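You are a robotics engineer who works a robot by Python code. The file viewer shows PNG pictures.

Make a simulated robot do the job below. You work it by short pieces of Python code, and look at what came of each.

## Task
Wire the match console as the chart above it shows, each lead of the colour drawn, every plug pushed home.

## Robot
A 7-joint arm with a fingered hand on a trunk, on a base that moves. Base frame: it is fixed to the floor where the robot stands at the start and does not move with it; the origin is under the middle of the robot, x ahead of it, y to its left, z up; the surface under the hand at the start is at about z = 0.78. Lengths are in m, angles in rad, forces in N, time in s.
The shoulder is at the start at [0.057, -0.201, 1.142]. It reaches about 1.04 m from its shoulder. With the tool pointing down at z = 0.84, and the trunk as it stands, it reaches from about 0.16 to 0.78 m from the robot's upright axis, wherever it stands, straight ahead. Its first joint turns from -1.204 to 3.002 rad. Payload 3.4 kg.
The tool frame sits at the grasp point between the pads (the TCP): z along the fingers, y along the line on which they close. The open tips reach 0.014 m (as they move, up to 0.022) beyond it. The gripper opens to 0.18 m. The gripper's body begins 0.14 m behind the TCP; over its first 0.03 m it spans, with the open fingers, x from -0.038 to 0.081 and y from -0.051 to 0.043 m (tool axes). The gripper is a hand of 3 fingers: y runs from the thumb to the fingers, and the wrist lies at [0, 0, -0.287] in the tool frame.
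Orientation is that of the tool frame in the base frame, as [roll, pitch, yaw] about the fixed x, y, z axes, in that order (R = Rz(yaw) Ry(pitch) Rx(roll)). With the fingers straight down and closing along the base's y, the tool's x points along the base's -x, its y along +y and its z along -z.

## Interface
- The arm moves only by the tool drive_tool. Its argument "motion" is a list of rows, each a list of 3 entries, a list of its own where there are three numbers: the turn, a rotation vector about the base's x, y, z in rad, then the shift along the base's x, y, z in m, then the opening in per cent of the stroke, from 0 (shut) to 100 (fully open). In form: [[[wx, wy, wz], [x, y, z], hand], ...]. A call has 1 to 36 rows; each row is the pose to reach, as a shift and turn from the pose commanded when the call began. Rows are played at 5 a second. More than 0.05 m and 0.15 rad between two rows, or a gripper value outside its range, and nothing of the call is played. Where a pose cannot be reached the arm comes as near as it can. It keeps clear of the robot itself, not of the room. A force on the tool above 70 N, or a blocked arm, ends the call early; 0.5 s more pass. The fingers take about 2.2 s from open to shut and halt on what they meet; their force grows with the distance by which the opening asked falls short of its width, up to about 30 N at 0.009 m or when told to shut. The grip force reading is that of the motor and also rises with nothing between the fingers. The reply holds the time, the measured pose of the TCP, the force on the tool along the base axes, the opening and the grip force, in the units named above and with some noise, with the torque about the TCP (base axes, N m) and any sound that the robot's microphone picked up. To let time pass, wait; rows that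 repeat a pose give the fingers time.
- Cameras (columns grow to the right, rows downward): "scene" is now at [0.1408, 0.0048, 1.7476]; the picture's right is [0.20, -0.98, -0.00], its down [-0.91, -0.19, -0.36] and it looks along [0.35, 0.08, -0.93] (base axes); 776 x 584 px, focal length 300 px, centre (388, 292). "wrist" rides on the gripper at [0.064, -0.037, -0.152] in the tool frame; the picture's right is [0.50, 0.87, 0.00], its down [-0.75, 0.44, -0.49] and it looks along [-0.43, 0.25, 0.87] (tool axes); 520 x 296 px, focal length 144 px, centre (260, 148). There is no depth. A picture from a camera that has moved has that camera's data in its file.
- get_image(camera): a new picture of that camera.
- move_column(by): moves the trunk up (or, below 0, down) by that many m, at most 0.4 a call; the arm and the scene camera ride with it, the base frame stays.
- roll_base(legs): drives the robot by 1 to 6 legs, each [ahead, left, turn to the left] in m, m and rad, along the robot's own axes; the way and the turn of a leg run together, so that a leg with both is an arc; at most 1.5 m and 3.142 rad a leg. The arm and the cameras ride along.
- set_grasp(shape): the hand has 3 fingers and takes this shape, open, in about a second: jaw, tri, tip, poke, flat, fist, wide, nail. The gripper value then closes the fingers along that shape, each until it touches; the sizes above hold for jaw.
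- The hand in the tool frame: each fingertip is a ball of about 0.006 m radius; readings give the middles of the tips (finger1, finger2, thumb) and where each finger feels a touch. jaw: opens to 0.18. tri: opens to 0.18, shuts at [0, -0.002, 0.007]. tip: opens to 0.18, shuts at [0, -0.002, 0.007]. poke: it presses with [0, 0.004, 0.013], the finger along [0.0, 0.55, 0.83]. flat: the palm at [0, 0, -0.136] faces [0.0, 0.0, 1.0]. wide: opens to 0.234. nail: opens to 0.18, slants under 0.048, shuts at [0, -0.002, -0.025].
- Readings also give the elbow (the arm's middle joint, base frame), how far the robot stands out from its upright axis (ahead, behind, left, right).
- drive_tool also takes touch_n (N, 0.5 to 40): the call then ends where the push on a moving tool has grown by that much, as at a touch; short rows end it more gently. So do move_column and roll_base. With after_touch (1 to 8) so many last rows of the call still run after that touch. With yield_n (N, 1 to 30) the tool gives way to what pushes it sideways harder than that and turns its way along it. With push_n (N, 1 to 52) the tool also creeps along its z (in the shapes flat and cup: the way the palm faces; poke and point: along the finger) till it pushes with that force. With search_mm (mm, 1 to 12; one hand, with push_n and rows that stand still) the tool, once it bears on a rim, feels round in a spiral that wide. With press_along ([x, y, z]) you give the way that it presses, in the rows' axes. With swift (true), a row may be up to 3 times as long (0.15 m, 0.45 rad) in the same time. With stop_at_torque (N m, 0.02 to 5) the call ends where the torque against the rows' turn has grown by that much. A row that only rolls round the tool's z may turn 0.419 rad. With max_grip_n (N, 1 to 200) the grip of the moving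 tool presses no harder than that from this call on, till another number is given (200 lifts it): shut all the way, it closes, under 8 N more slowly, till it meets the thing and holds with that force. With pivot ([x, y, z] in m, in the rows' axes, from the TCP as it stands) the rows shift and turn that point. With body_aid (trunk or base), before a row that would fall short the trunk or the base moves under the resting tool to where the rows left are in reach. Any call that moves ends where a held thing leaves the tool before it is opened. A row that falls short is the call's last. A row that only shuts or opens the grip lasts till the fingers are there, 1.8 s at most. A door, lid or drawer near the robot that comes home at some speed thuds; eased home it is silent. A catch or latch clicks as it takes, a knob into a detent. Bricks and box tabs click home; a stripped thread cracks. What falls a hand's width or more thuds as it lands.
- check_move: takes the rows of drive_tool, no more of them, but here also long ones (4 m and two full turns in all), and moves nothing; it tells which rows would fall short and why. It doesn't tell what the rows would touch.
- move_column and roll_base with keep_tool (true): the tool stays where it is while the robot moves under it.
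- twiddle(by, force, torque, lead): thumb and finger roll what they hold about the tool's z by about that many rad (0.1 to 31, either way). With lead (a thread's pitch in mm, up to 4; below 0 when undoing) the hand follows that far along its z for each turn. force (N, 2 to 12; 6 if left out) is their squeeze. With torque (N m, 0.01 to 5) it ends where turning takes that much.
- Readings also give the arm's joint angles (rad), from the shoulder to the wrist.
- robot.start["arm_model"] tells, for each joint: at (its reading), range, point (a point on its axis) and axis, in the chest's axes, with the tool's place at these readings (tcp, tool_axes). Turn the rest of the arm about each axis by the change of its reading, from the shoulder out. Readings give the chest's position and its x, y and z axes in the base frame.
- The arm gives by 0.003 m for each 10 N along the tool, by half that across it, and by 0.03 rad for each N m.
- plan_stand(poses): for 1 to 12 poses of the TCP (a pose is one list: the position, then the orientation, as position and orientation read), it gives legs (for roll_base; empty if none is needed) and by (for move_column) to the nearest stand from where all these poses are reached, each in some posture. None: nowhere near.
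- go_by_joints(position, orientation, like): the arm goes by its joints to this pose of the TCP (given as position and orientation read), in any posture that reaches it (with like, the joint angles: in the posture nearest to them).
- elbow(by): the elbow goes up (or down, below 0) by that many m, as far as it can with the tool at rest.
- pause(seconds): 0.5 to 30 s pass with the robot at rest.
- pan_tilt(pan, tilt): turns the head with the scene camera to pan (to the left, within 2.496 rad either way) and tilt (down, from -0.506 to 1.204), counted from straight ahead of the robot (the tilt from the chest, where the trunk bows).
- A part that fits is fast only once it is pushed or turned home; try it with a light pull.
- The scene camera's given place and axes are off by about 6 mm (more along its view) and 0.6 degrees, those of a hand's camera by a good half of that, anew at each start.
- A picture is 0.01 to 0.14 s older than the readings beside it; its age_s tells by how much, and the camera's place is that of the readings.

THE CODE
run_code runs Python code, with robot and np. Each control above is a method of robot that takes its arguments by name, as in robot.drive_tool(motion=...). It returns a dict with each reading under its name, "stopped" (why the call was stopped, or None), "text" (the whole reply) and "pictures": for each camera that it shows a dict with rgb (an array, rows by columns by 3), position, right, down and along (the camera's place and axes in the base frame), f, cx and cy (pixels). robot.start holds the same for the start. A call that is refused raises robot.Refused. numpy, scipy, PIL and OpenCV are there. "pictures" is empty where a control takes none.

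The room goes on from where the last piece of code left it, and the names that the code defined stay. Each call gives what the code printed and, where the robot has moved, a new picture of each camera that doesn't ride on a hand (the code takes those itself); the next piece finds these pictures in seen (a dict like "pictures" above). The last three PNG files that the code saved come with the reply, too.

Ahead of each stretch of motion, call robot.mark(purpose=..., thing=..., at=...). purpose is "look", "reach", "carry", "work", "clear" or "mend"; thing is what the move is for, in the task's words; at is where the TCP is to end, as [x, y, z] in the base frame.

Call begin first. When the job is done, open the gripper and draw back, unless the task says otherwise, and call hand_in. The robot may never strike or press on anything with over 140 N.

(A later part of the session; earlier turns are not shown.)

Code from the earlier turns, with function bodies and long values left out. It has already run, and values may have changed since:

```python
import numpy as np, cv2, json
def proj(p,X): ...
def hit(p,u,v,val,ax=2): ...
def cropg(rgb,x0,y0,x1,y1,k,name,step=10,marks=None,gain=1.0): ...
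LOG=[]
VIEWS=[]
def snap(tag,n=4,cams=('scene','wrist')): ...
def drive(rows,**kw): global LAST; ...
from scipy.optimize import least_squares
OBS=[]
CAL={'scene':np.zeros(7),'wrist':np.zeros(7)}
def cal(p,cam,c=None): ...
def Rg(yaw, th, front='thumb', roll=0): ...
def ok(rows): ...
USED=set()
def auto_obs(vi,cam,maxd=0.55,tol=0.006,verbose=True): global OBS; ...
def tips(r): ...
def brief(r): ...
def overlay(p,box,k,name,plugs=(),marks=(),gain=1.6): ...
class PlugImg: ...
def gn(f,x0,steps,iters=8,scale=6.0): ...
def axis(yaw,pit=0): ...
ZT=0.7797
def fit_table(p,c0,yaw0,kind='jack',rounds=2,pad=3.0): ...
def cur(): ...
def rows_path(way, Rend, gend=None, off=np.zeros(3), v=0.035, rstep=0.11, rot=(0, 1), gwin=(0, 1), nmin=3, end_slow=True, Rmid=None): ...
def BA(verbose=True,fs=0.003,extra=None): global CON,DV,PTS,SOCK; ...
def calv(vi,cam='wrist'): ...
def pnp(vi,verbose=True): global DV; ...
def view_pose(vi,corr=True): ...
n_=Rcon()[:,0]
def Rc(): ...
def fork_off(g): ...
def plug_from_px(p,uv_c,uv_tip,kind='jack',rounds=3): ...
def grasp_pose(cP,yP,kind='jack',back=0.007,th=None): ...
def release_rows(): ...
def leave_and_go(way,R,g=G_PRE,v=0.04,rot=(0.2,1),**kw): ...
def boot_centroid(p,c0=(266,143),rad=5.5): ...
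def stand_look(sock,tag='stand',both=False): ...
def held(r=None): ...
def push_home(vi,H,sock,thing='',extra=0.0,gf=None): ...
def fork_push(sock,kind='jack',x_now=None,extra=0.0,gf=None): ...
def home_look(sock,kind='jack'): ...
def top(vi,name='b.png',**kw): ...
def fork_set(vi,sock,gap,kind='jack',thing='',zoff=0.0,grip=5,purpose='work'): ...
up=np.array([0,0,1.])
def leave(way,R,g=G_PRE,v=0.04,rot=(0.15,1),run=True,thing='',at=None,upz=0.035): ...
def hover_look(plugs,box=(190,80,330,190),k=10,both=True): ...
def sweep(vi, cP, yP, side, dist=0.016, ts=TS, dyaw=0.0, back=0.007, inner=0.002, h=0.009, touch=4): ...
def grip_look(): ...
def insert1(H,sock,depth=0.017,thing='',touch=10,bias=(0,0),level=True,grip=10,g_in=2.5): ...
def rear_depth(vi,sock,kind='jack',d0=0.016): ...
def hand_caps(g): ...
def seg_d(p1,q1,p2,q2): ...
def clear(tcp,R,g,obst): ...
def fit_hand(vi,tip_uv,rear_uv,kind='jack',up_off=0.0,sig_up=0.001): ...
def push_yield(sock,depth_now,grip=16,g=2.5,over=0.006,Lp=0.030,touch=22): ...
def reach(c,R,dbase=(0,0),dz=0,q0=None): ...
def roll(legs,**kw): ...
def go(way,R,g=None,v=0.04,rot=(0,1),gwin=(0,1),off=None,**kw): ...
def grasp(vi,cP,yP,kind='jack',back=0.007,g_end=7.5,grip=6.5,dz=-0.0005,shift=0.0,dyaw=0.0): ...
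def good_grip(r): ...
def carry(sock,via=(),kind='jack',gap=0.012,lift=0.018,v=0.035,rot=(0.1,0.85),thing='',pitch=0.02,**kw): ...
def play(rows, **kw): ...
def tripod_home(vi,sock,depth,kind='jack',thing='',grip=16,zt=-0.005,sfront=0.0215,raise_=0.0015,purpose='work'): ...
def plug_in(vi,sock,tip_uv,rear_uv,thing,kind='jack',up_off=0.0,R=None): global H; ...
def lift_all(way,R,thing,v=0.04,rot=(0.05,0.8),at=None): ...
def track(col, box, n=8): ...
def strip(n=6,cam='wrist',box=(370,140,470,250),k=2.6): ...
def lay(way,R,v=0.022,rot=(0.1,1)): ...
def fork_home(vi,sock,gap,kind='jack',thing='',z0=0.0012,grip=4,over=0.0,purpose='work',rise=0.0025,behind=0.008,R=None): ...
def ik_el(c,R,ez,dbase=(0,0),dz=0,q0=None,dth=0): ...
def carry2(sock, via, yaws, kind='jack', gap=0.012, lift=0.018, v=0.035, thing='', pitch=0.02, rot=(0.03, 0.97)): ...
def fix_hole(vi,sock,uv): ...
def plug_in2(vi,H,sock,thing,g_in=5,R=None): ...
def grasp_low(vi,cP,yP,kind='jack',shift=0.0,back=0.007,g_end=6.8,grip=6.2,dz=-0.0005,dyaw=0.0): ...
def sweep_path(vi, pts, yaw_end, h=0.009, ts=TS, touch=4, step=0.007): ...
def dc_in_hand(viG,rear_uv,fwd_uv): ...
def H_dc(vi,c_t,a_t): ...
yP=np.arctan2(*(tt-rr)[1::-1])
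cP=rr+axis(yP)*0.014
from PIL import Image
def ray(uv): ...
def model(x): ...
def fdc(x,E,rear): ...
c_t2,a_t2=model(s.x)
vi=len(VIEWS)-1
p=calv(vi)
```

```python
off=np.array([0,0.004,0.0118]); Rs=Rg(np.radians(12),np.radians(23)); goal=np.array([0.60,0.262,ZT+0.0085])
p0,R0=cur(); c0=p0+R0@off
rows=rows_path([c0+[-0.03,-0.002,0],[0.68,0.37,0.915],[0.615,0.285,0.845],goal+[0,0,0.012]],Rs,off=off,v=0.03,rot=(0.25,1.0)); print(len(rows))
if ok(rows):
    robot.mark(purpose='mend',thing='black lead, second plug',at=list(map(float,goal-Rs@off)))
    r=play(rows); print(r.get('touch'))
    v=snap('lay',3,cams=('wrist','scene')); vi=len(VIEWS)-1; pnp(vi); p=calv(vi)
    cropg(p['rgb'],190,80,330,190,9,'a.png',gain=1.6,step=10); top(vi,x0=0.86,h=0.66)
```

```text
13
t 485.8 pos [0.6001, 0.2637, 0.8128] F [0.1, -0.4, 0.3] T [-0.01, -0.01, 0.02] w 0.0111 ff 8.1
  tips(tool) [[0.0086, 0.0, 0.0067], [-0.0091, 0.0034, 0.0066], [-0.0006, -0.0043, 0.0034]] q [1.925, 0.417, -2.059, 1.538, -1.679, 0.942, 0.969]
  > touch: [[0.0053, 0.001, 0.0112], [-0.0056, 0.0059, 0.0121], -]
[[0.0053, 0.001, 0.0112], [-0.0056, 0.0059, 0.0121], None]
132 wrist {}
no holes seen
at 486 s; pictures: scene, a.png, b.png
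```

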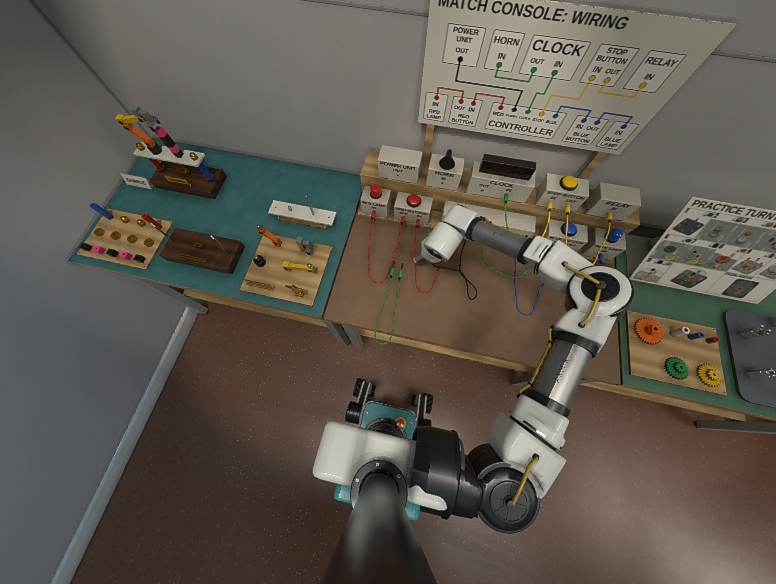

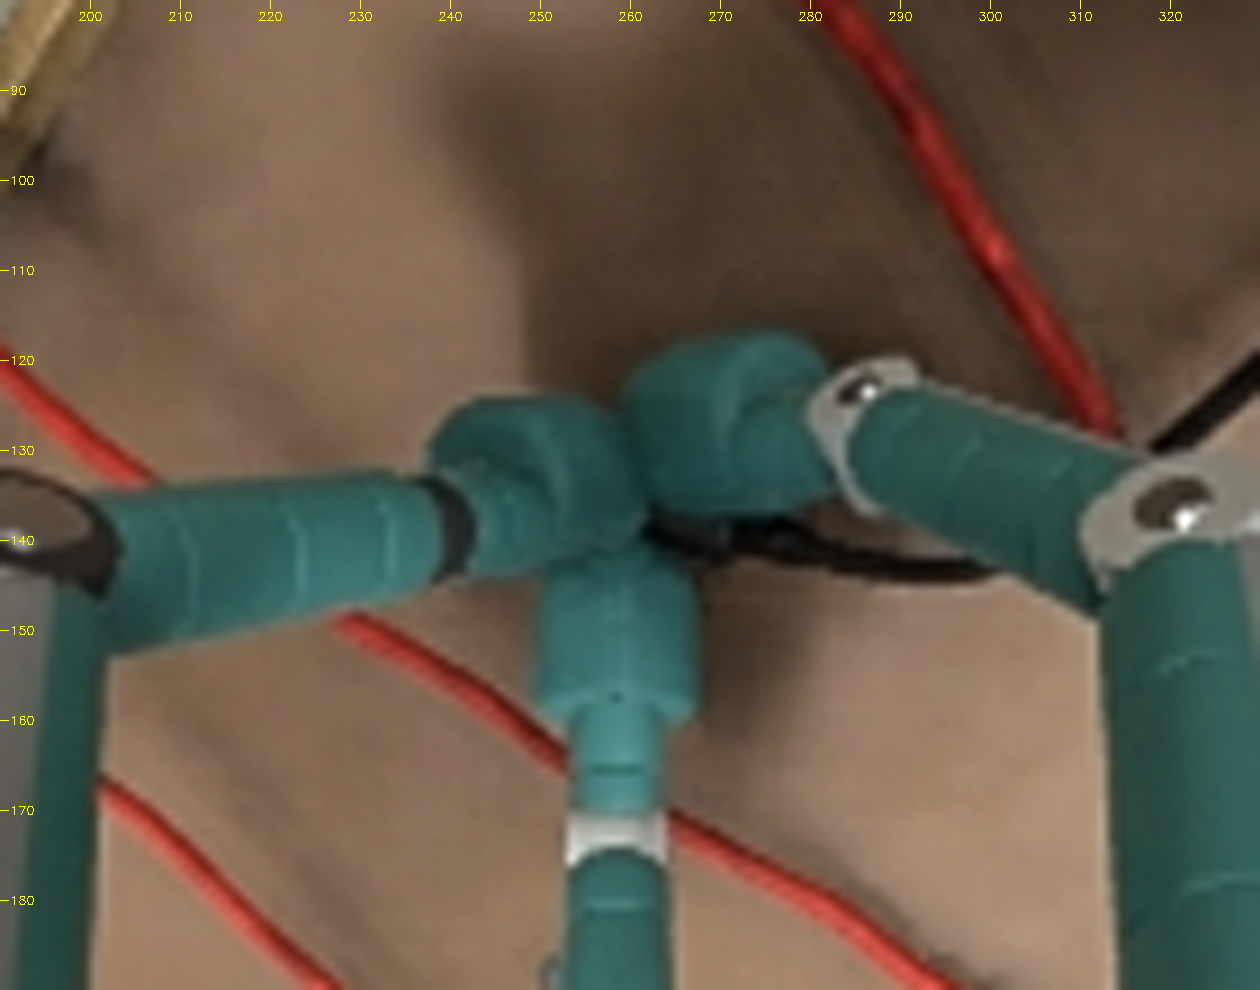

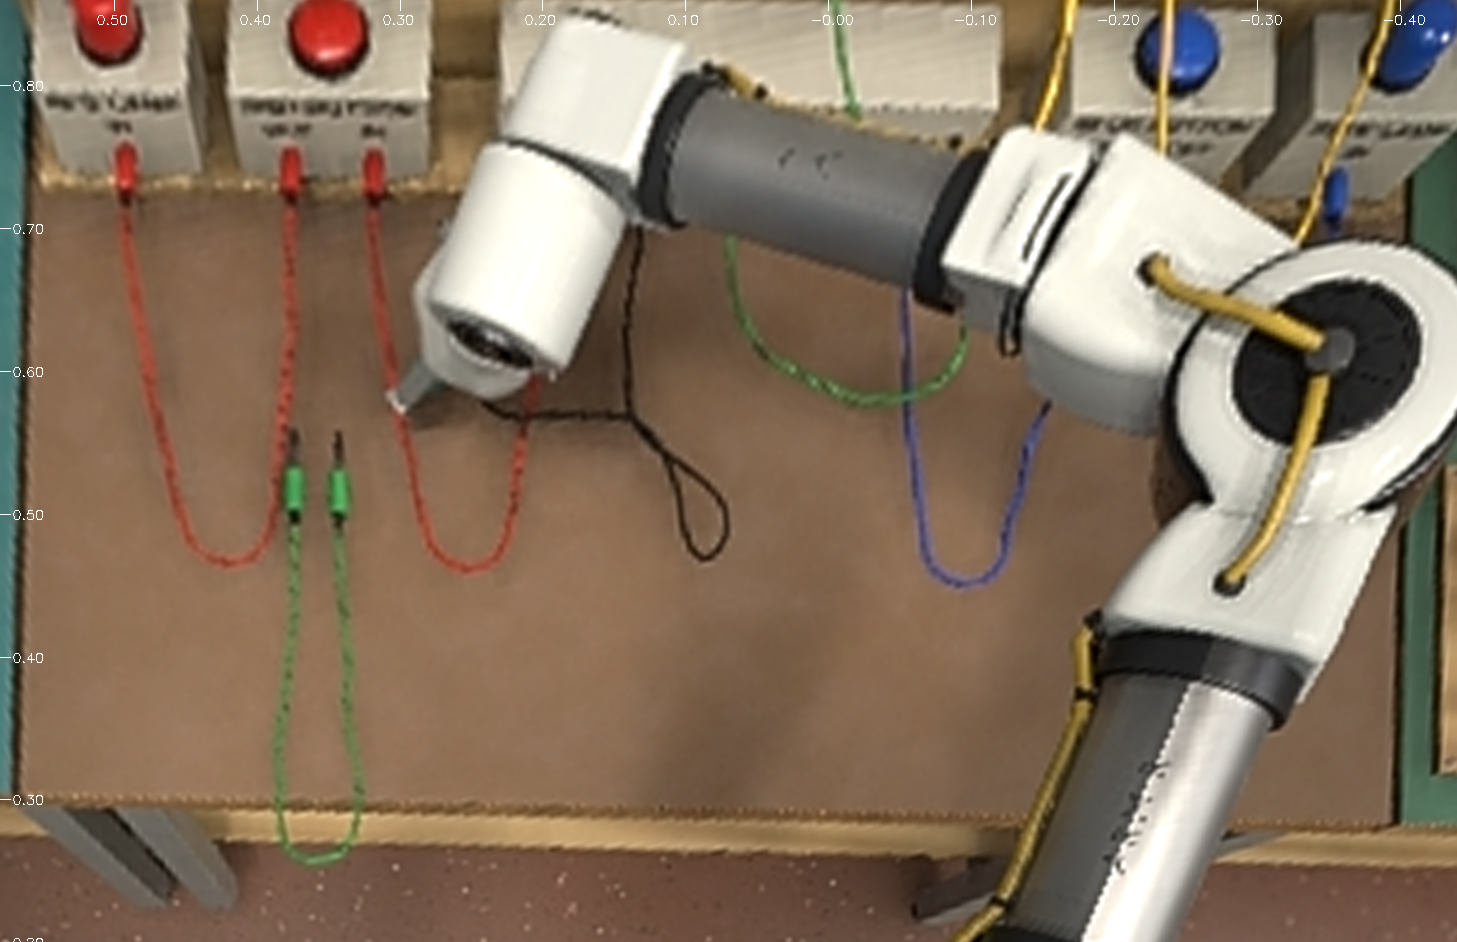

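```python
rows=[[[0,0,0],[0,0.007*min(1,i/2),-z],4] for i,z in zip(range(1,7),[0.004,0.008,0.0105,0.0125,0.0145,0.016])]
r=drive(rows,touch_n=2.0); brief(r); print(np.round((tips(r)[:,2]-ZT)*1000,1))
r=drive([[[0,0,0],[0,0,0],9],[[0,0,0],[0,0,0],12],[[0,0,0],[0,0,0.002],15.5],[[0,0,0],[0,0,0.004],15.5]]); brief(r); print(np.round((tips(r)[:,2]-ZT)*1000,1))
v=snap('laid',4,cams=('wrist','scene')); vi=len(VIEWS)-1; pnp(vi); p=calv(vi)
cropg(p['rgb'],190,80,330,190,9,'a.png',gain=1.8,step=10); top(vi,x0=0.86,h=0.66)
```

```text
t 487.3 pos [0.6001, 0.2699, 0.8031] F [0.1, 0.7, -0.2] T [0.0, 0.01, -0.01] w 0.0115 ff 8.0
  tips(tool) [[0.0086, 0.0, 0.0067], [-0.0091, 0.0034, 0.0066], [-0.0006, -0.0043, 0.0034]] q [1.906, 0.394, -2.072, 1.522, -1.689, 0.925, 0.984]
  > touch: [[0.0064, 0.0017, 0.0112], [-0.0059, 0.0059, 0.0123], -]
  > stopped in row 5: the force on the tool changed by as much as was asked; the commanded pose now lies on the row's line, as far along as the tool got
[17.2 16.  21.9]
t 489.2 pos [0.5994, 0.269, 0.8079] F [-0.5, -0.5, -0.7] T [0.03, 0.0, 0.02] w 0.0276 ff 0.1
  tips(tool) [[0.0177, 0.0104, 0.008], [-0.0186, 0.0099, 0.0073], [-0.0003, -0.0196, 0.0072]] q [1.911, 0.398, -2.068, 1.527, -1.686, 0.93, 0.984]
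[16.8 17.6 29.2]
133 wrist {}
no holes seen
at 489 s; pictures: scene, a.png, b.png
```

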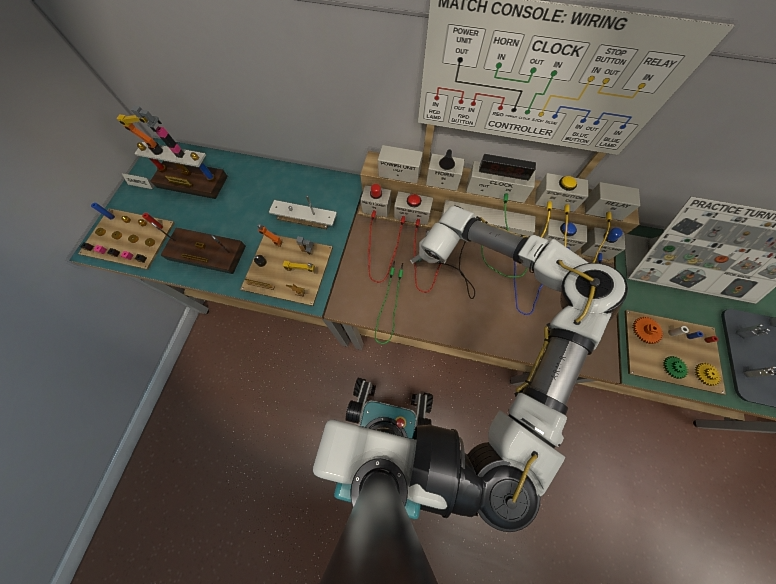

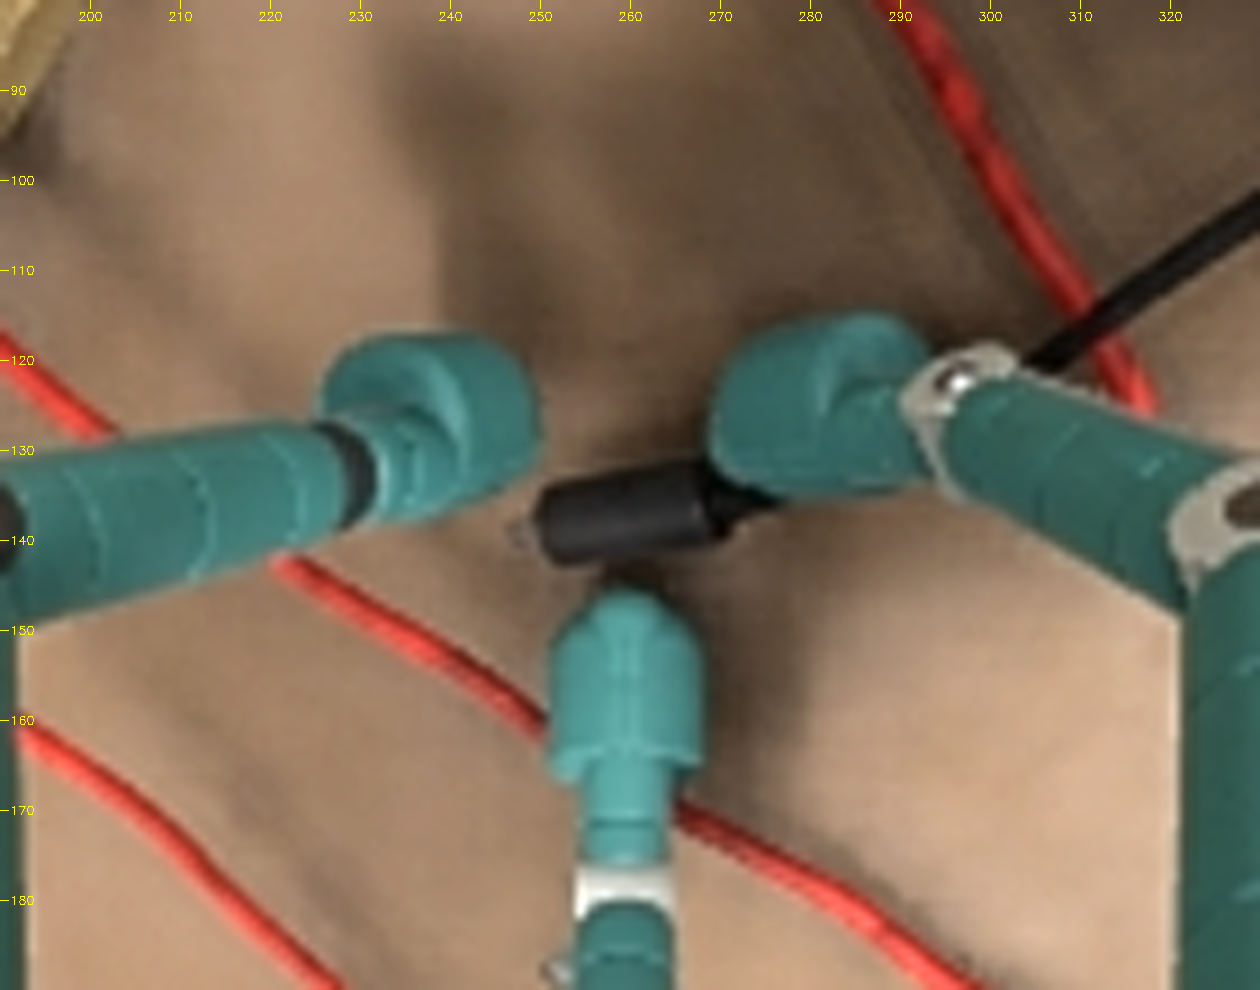

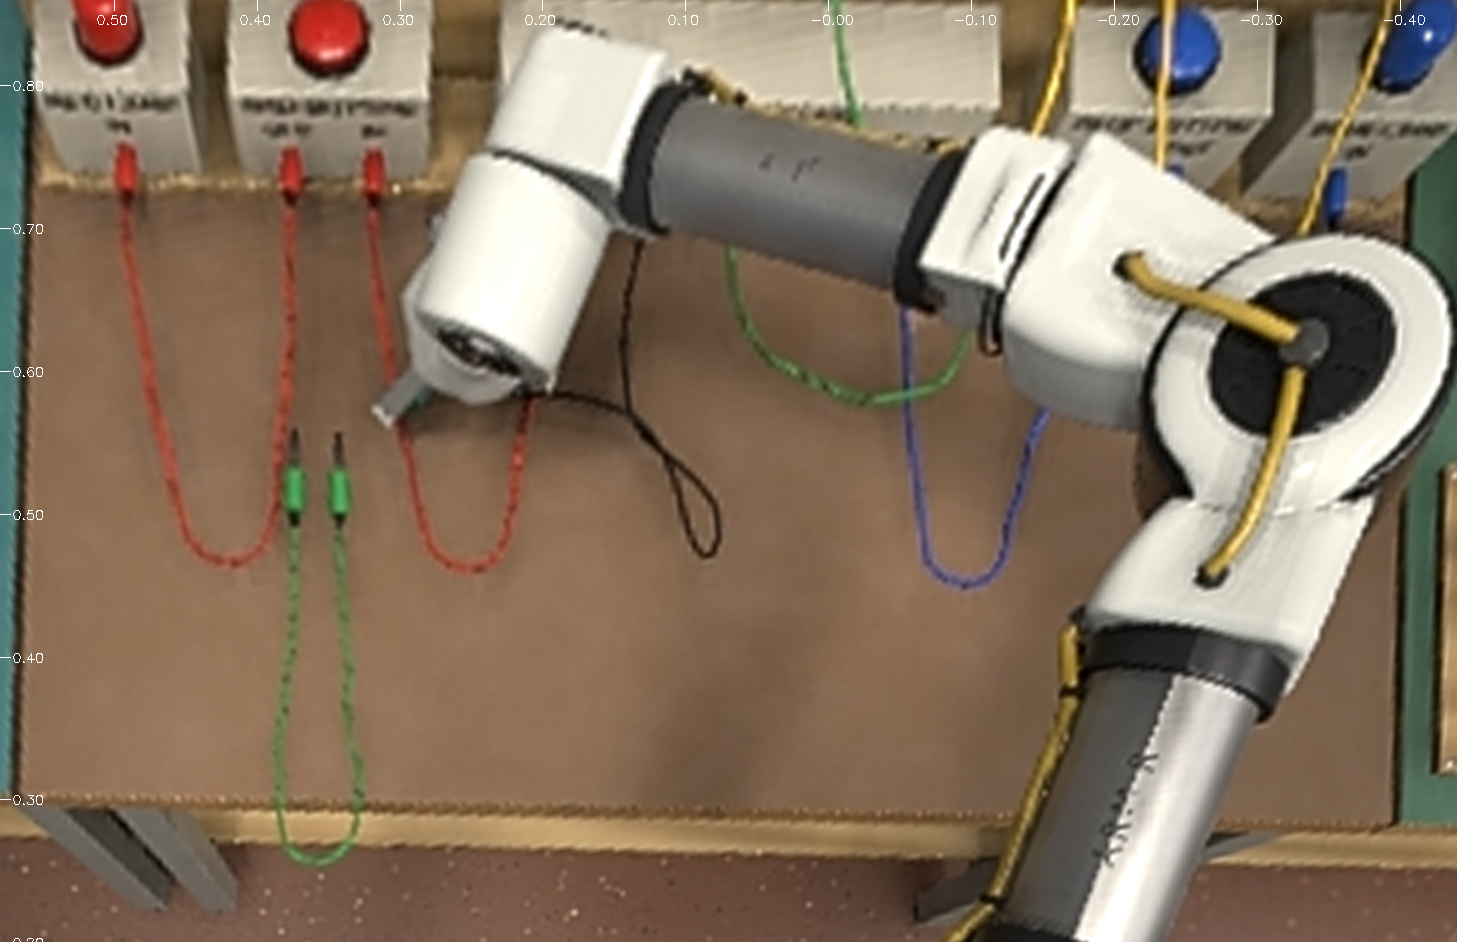

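```python
v133=vi
pS=calv(129); print(DV[(129,'wrist')]*1000)
pl=[(SOCK[s]-n_*0.014,n_,'jack') for s in ['RB_IN','RB_OUT','RL','C_RED']]
overlay(pS,(285,90,405,210),9,'a.png',pl)
overlay(pS,(430,0,520,45),12,'b.png',pl)
cropg(pS['rgb'],175,20,305,190,7,'c.png',gain=1.5,step=10)
print([(i,v['tag']) for i,v in enumerate(VIEWS) if i>60])
```

```text
[ 0.8404 -0.9568 -0.1153  0.8176  0.694   0.1951]
[(61, 'stand'), (62, 'in'), (63, 'home'), (64, 'chk'), (65, 'home'), (66, 'hov'), (67, 'grip'), (68, 'hang'), (69, 'hang'), (70, 'lay'), (71, 'stand'), (72, 'in'), (73, 'home'), (74, 'hov'), (75, 'stand'), (76, 'in'), (77, 'home'), (78, 'hov'), (79, 'hov'), (80, 'grip'), (81, 'hang'), (82, 'lay'), (83, 'stand'), (84, 'in'), (85, 'home'), (86, 'hov'), (87, 'stand'), (88, 'in'), (89, 'home'), (90, 'hov'), (91, 'hang'), (92, 'lay'), (93, 'grip'), (94, 'hov'), (95, 'grip'), (96, 'stand'), (97, 'in'), (98, 'home'), (99, 'hov'), (100, 'grip'), (101, 'stand'), (102, 'stand'), (103, 'in'), (104, 'home'), (105, 'hov'), (106, 'hov'), (107, 'stand'), (108, 'in'), (109, 'home'), (110, 'hov'), (111, 'stand'), (112, 'in'), (113, 'home'), (114, 'home'), (115, 'hov'), (116, 'hov'), (117, 'grip'), (118, 'kgrip'), (119, 'stand'), (120, 'in'), (121, 'in'), (122, 'in'), (123, 'ov'), (124, 'hov'), (125, 'hov'), (126, 'kgrip'), (127, 'kgrip'), (128, 'plan'), (129, 'stand'), (130, 'in'), (131, 'chk'), (132, 'lay'), (133, 'laid')]
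at 489 s; pictures: a.png, b.png, c.png
```

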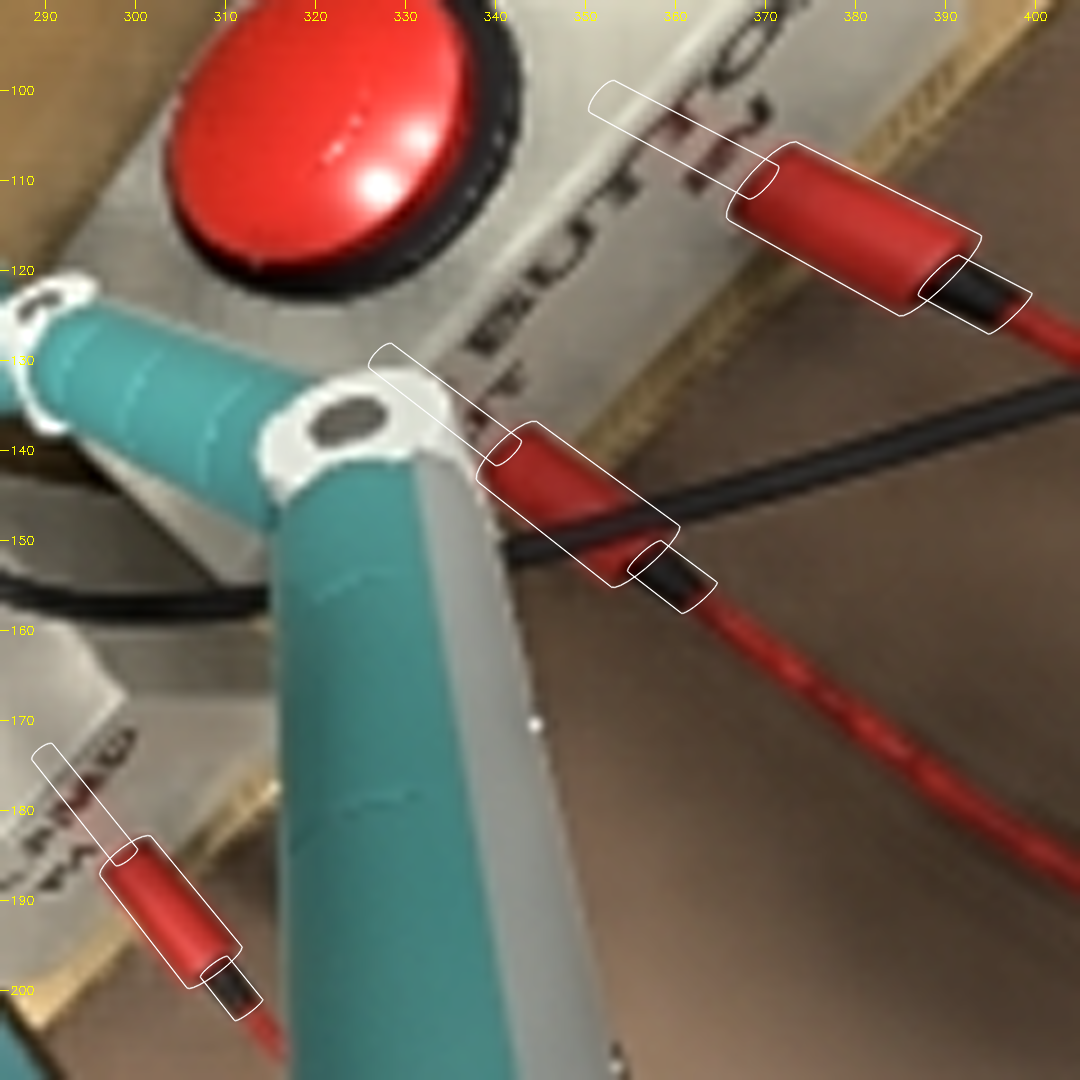

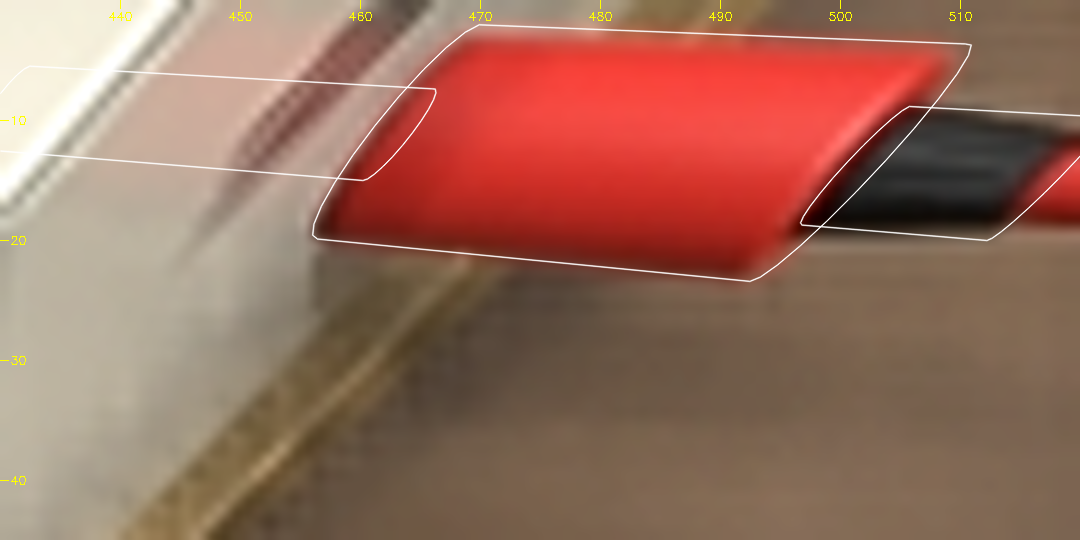

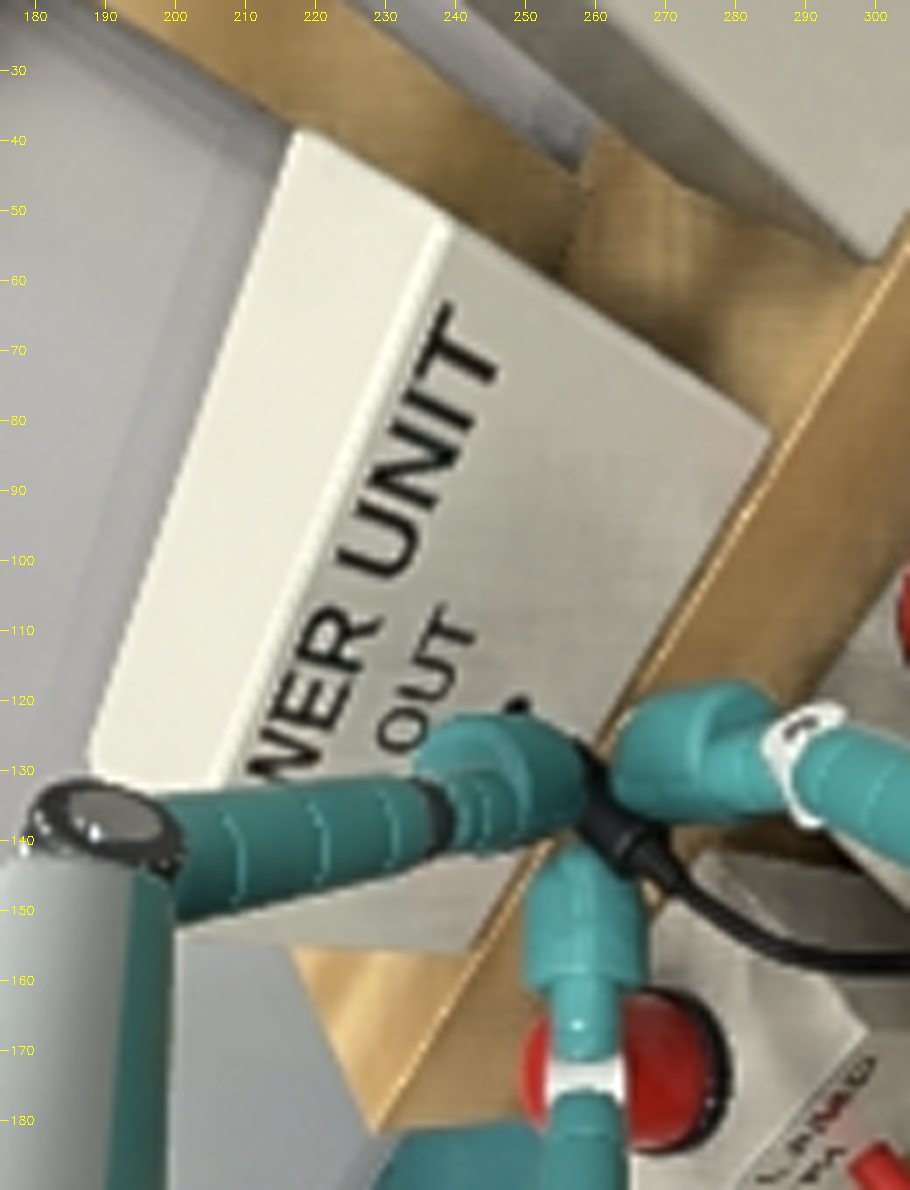

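```python
def gam(p,g=0.55): 
    f=p['f32'] if 'f32' in p else p['rgb'].astype(float)
    return np.clip(255*(np.clip(f,0,255)/255)**g*1.1,0,255).astype(np.uint8)
ims=[]
for i,s in [(118,None),(119,'C_PWR'),(120,'C_PWR'),(127,None),(129,'PWR'),(133,None)]:
    q=calv(i); cropg(gam(q),242,114,278,150,14,'t.png',gain=1.0,step=5,marks=[proj(q,SOCK[s])] if s else []); ims.append(np.array(Image.open('t.png')).copy())
    print(i,VIEWS[i]['r'].get('touch'),VIEWS[i]['r']['fingertips'])
import os; os.remove('t.png')
Image.fromarray(np.vstack([np.hstack(ims[:3]),np.hstack(ims[3:])])).save('a.png')
for rows,kw,rr in LOG[-16:]: print(rr['t'],kw,len(rows),rr['force'],rr['stopped'] and rr['stopped'][:40], 'snap' in rr['text'])
```

```text
118 [[0.0063, 0.0033, 0.0062], [-0.0083, 0.0031, 0.0063], [0.0003, -0.0053, 0.0073]] [[0.0107, 0.0039, 0.0061], [-0.0123, 0.0045, 0.0058], [-0.0002, -0.0081, 0.0052]]
119 [[0.005, 0.0042, 0.0066], [-0.0082, 0.0048, 0.0057], [0.0006, -0.0041, 0.0069]] [[0.0102, 0.004, 0.0077], [-0.0123, 0.0048, 0.0059], [0.0001, -0.0075, 0.0045]]
120 [[0.0059, 0.0052, 0.0072], [-0.0085, 0.0054, 0.007], [0.0001, -0.0033, 0.0083]] [[0.0094, 0.0044, 0.0072], [-0.0113, 0.0054, 0.0075], [-0.0003, -0.0071, 0.0045]]
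127 [[0.0069, 0.0045, 0.0062], [-0.0074, 0.0049, 0.0064], [0.0, -0.0045, 0.0079]] [[0.0106, 0.0035, 0.0061], [-0.0117, 0.0043, 0.0053], [0.0011, -0.009, 0.005]]
129 [[0.0065, 0.0049, 0.006], [-0.0071, 0.0055, 0.006], [-0.0004, -0.0038, 0.0085]] [[0.0118, 0.005, 0.0069], [-0.0111, 0.0048, 0.0067], [0.0011, -0.009, 0.005]]
133 None [[0.0177, 0.0104, 0.008], [-0.0186, 0.0099, 0.0073], [-0.0003, -0.0196, 0.0072]]
439.3 {'touch_n': 4} 11 [-0.1, 0.1, 0.7] None False
441.3 {'max_grip_n': 6.2} 6 [-0.1, -0.5, -0.5] None False
445.2 {} 17 [-0.3, -0.1, -0.5] None False
447.4 {'touch_n': 4.5, 'max_grip_n': 8} 8 [-1.5, 1.1, -0.5] stopped in row 8: the force on the tool  False
448.4 {'max_grip_n': 10, 'touch_n': 11} 3 [-10.0, 1.3, 1.2] None False
449.6 {'max_grip_n': 17, 'touch_n': 12} 4 [-14.2, 0.9, -0.2] None True
453.4 {'max_grip_n': 6} 12 [0.3, -0.8, -0.2] None False
464.2 {} 14 [0.0, 0.8, -0.1] None False
467.5 {'touch_n': 4} 10 [-0.6, 0.1, -0.1] None False
469.4 {'max_grip_n': 6.2} 6 [0.1, -0.4, 0.5] None False
472.3 {'max_grip_n': 6.2} 6 [0.2, -0.1, 0.0] None False
478.3 {} 28 [0.1, 1.1, 0.5] None False
482.6 {'touch_n': 4.5, 'max_grip_n': 8} 9 [0.1, -0.2, 0.6] stopped in row 7: the force on the tool  False
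485.8 {} 13 [0.1, -0.4, 0.3] None False
487.3 {'touch_n': 2.0} 6 [0.1, 0.7, -0.2] stopped in row 5: the force on the tool  False
489.2 {} 4 [-0.5, -0.5, -0.7] None False
at 489 s; pictures: a.png
```

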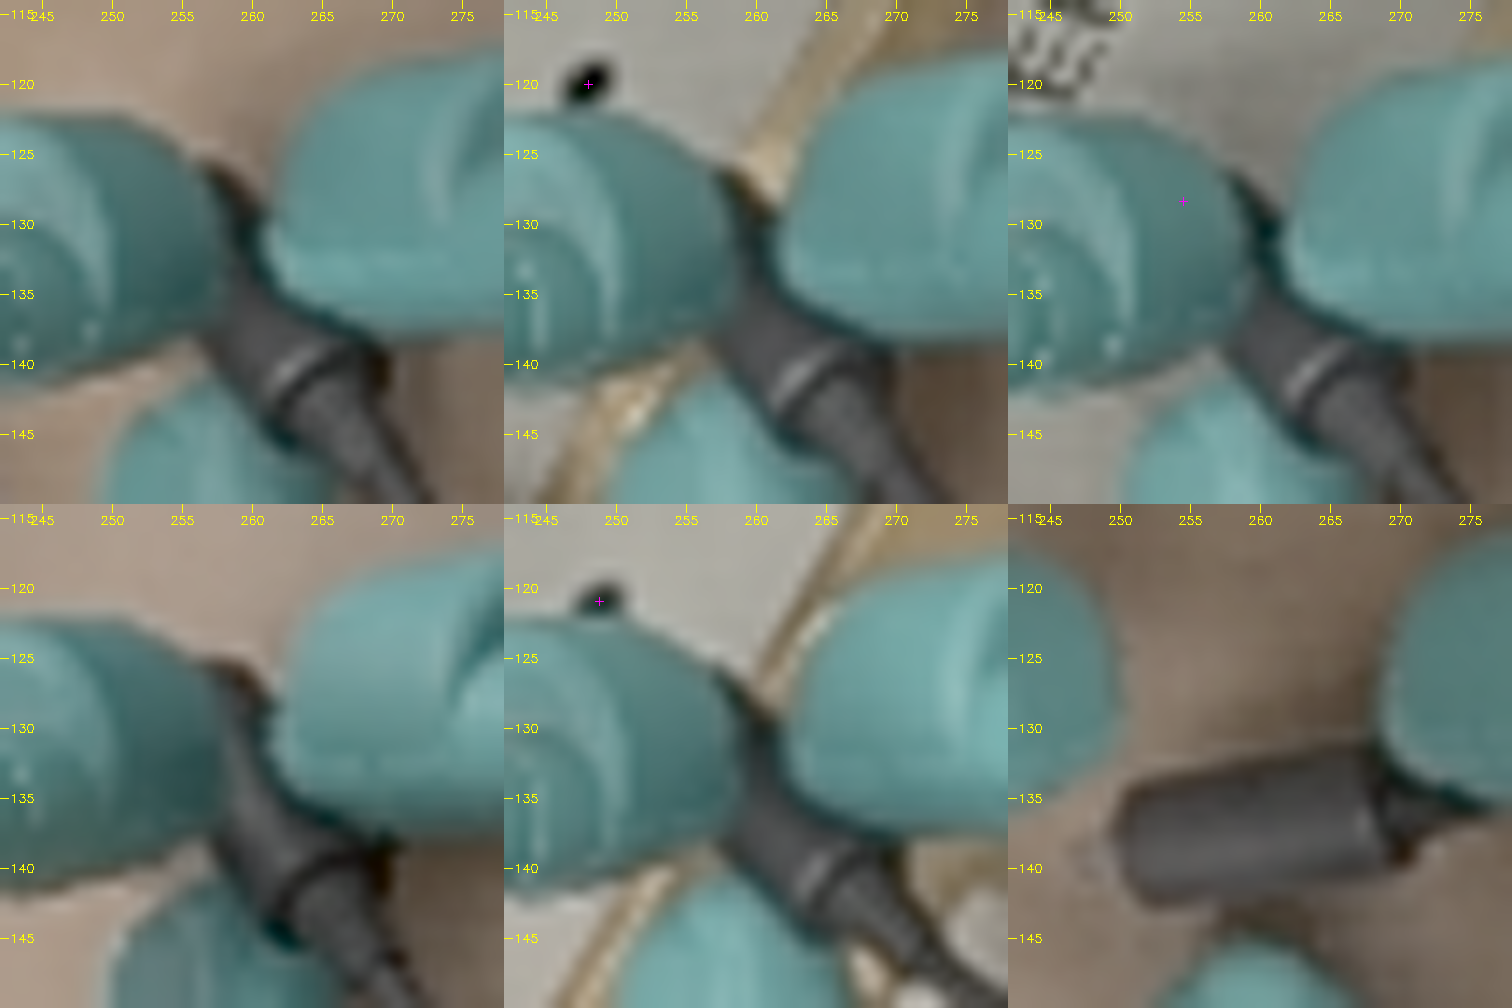

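```python
from scipy.ndimage import map_coordinates, gaussian_filter
def face_patch(p,sock,ys,zs,dy=0,dz=0):
    Y,Z=np.meshgrid(ys+dy,zs+dz); X=SOCK[sock]+Y[...,None]*Rc()[:,1]+Z[...,None]*up
    d=X-p['position']; zc=d@p['along']; u=p['cx']+p['f']*(d@p['right'])/zc; v=p['cy']+p['f']*(d@p['down'])/zc
    f=p['f32']; return np.stack([map_coordinates(f[...,k],[v-0.5,u-0.5],order=3) for k in range(3)],-1)
def face_shift(va,vb,sock,ys=np.arange(0.02,-0.06,-0.0005),zs=np.arange(0.05,0.004,-0.0005),show=None):
    A=face_patch(calv(va),sock,ys,zs); pb=calv(vb); B=face_patch(pb,sock,ys,zs)
    from scipy.ndimage import binary_dilation
    teal=lambda P: binary_dilation((P[...,1]-P[...,0])>12,iterations=7)
    m=~(teal(A)|teal(B)); hp=lambda P:(lambda g:gaussian_filter(g,1.5)/gaussian_filter(g,10))(P.mean(-1))
    a=hp(A); s=least_squares(lambda x:(hp(face_patch(pb,sock,ys,zs,x[0]*1e-3,x[1]*1e-3))-a)[m],[0,0],diff_step=None,x_scale=0.5,jac='3-point')
    if show: Image.fromarray(np.clip(np.hstack([A*m[...,None],face_patch(pb,sock,ys,zs,s.x[0]*1e-3,s.x[1]*1e-3)])*1.4,0,255).astype(np.uint8)).resize((len(ys)*8,len(zs)*4)).save(show)
    return s.x*1e-3
H129=H_dc(129,c_t2,a_t2)
for vb in (130,131):
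    d=face_shift(129,vb,'PWR',show='a.png'); pt,Rt=view_pose(vb); e=Rc().T@(pt+Rt@H129['tip_t']-SOCK['PWR'])
    print(vb,'face shift',np.round(d*1000,2),'tip rel hole',np.round((e-[0,d[0],d[1]])*1000,2))
```

```text
130 face shift [-0.02  1.74] tip rel hole [ 0.86  1.66 -1.56]
131 face shift [-0.02  1.74] tip rel hole [ 0.86  1.66 -1.56]
at 489 s; pictures: a.png
```

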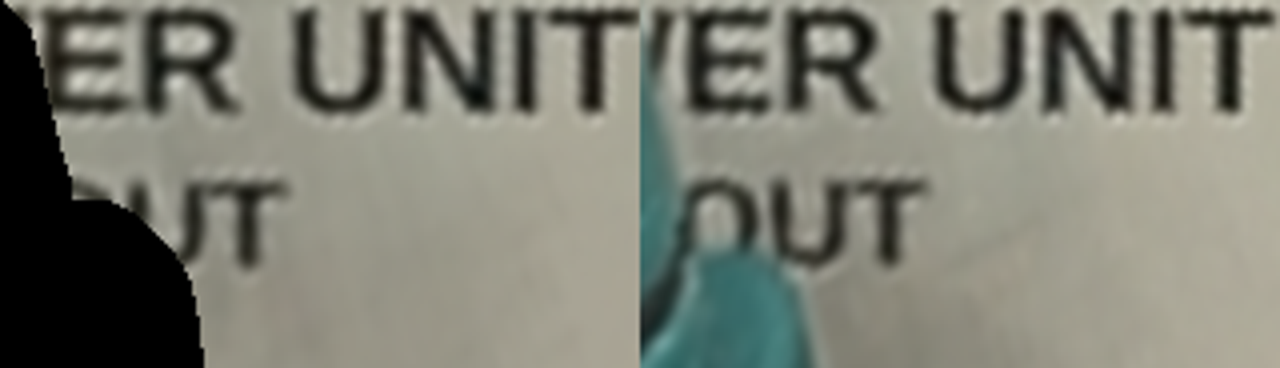

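```python
def pnp2(vi,extra=(),verbose=True,maxd=0.33):
    # camera pose from free holes and from the plugs that are already home
    DV[(vi,'wrist')]=np.zeros(6); auto_obs(vi,'wrist',verbose=False); p=calv(vi)
    ob=[(SOCK[o[2]],np.array(o[3:5]),0.15,o[2]) for o in OBS if o[0]==vi and o[1]=='wrist' and o[2] in SOCK]
    for s in USED:
        if 'PWR' in s: continue
        c=SOCK[s]-n_*0.014; d=c-p['position']
        if d@p['along']<0.05 or np.linalg.norm(d)>maxd: continue
        uv=proj(p,c)
        if not(15<uv[0]<505 and 10<uv[1]<286): continue
        x0,y0=np.round(uv).astype(int); P=p['f32'][y0-7:y0+8,x0-9:x0+10]
        if ((P[...,1]>P[...,0]+12)&(P[...,2]>P[...,0]+12)&(np.abs(P[...,1]-P[...,2])<25)).mean()>0.02: continue
        e1=np.cross(d,n_); e1/=np.linalg.norm(e1); e2=np.cross(d/np.linalg.norm(d),e1); x=np.zeros(2)
        try:
            for k in range(2):
                pi=PlugImg(p,c+e1*x[0]+e2*x[1],n_,'jack',pad=2.5); x,e=gn(lambda x:pi.res(c+e1*x[0]+e2*x[1],n_),x,[4e-4,4e-4])
        except Exception as ex: continue
        if np.linalg.norm(x)<0.005: ob.append((c,proj(p,c+e1*x[0]+e2*x[1]),0.35,s+'*'))
    ob+=[(np.array(X),np.array(uv),sg,'x') for X,uv,sg in extra]
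    if not ob: print('nothing seen'); return
    def f(d):
        q=cal(VIEWS[vi]['wrist'],'wrist',CAL['wrist']+np.r_[d,0])
        return np.r_[np.concatenate([(proj(q,X)-uv)/sg for X,uv,sg,_ in ob]),d/[.0013,.0013,.0013,.003,.003,.003]]
    r0=f(np.zeros(6)); s=least_squares(f,np.zeros(6),loss='soft_l1',f_scale=2,x_scale=0.001); DV[(vi,'wrist')]=s.x
    if verbose: print('pnp2',np.round(s.x*1000,2),[(o[3],np.round(r0[2*i:2*i+2]*o[2],1).tolist(),np.round(s.fun[2*i:2*i+2]*o[2],1).tolist()) for i,o in enumerate(ob)])
USED.discard('PWR')
d129=DV[(129,'wrist')].copy()
pnp2(129,extra=[(SOCK['PWR'],(248.8,121.0),0.25)]); H129=H_dc(129,c_t2,a_t2); print(np.round(Rc().T@(H129['tip']-SOCK['PWR'])*1000,1))
pnp2(131); d=face_shift(129,131,'PWR'); pt,Rt=view_pose(131); e=Rc().T@(pt+Rt@H129['tip_t']-SOCK['PWR']); print(np.round(d*1000,2),np.round((e-[0,d[0],d[1]])*1000,2))
vi=133; pnp2(vi); p=calv(vi)
c0=hit(p,260,137.3,ZT+0.0062); c1=hit(p,250,138.7,ZT+0.0062); y0=np.arctan2(*(c1-c0)[1::-1])
cP,yP,e=fit_table(p,c0,y0,'dc',rounds=3); print(cP,np.degrees(yP),e)
overlay(p,(235,115,290,160),20,'a.png',[(cP,axis(yP),'dc')],gain=2.0)
overlay(p,(0,0,520,296),3,'b.png',[(SOCK[s]-n_*0.014,n_,'jack') for s in ['RB_IN','RB_OUT','RL','C_RED']],gain=1.4)
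```

```text
pnp2 [ 0.73 -0.93 -0.07  2.11  0.94 -0.91] [('RB_IN*', [0.7, -1.2], [-0.2, -0.0]), ('RL*', [0.2, -0.7], [-0.3, 0.1]), ('RB_OUT*', [0.9, -1.7], [0.2, -0.7]), ('C_RED*', [1.7, -1.9], [0.1, 0.1]), ('x', [0.7, -0.8], [0.1, 0.1])]
[-13.6   0.6   1.5]
pnp2 [ 0.96 -0.17 -0.6   0.49  1.51  0.28] [('RB_IN*', [1.6, -0.2], [0.1, 0.1]), ('RB_OUT*', [1.2, -0.3], [-0.0, -0.1])]
[-0.7   0.59] [-0.01  1.3  -0.87]
pnp2 [ 0.37 -1.19 -0.01  1.19  0.34  0.93] [('RB_IN*', [0.4, -1.2], [0.0, -0.0]), ('RB_OUT*', [0.3, -1.1], [-0.0, -0.1])]
Traceback (most recent call last):
  File "code179", line 31, in <module>
    c0=hit(p,260,137.3,ZT+0.0062); c1=hit(p,250,138.7,ZT+0.0062); y0=np.arctan2(*(c1-c0)[1::-1])
  File "code2", line 19, in hit
    d=ray(p,u,v); return p['position']+d*(val-p['position'][ax])/d[ax]
TypeError: ray() takes 1 positional argument but 3 were given
at 489 s; pictures: none, as the robot has not moved
```

```python
def ray(p,u,v):
    d=p['along']+p['right']*(u-p['cx'])/p['f']+p['down']*(v-p['cy'])/p['f']; return d/np.linalg.norm(d)
import types
used=set()
def names(co):
    s=set(co.co_names)
    for k in co.co_consts:
        if isinstance(k,types.CodeType): s|=names(k)
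    return s
for k,f_ in list(globals().items()):
    if isinstance(f_,types.FunctionType) and f_.__code__.co_filename.startswith('code'):
        u=names(f_.__code__)&{'model','res','E','fw','lf','upt','gam','off','a','c','pl','back','w','dd','goal','d','e','s','t','p','r','P0','rr','ff'}
        if u: print(k,u)
vi=133; p=calv(vi)
c0=hit(p,260,137.3,ZT+0.0062); c1=hit(p,250,138.7,ZT+0.0062); y0=np.arctan2(*(c1-c0)[1::-1])
cP,yP,e=fit_table(p,c0,y0,'dc',rounds=3); print(cP,np.degrees(yP),e)
overlay(p,(235,115,290,160),20,'a.png',[(cP,axis(yP),'dc')],gain=2.0)
overlay(p,(0,0,520,296),3,'b.png',[(SOCK[s]-n_*0.014,n_,'jack') for s in ['RB_IN','RB_OUT','RL','C_RED']],gain=1.4)
```

```text
fit_table {'res'}
fit_in_socket {'res'}
model {'fw', 'upt', 'lf'}
fdc {'p', 'model'}
pnp2 {'res'}
[0.6033 0.276  0.7859] 56.69808181521975 4.85259068688387
at 489 s; pictures: a.png, b.png
```

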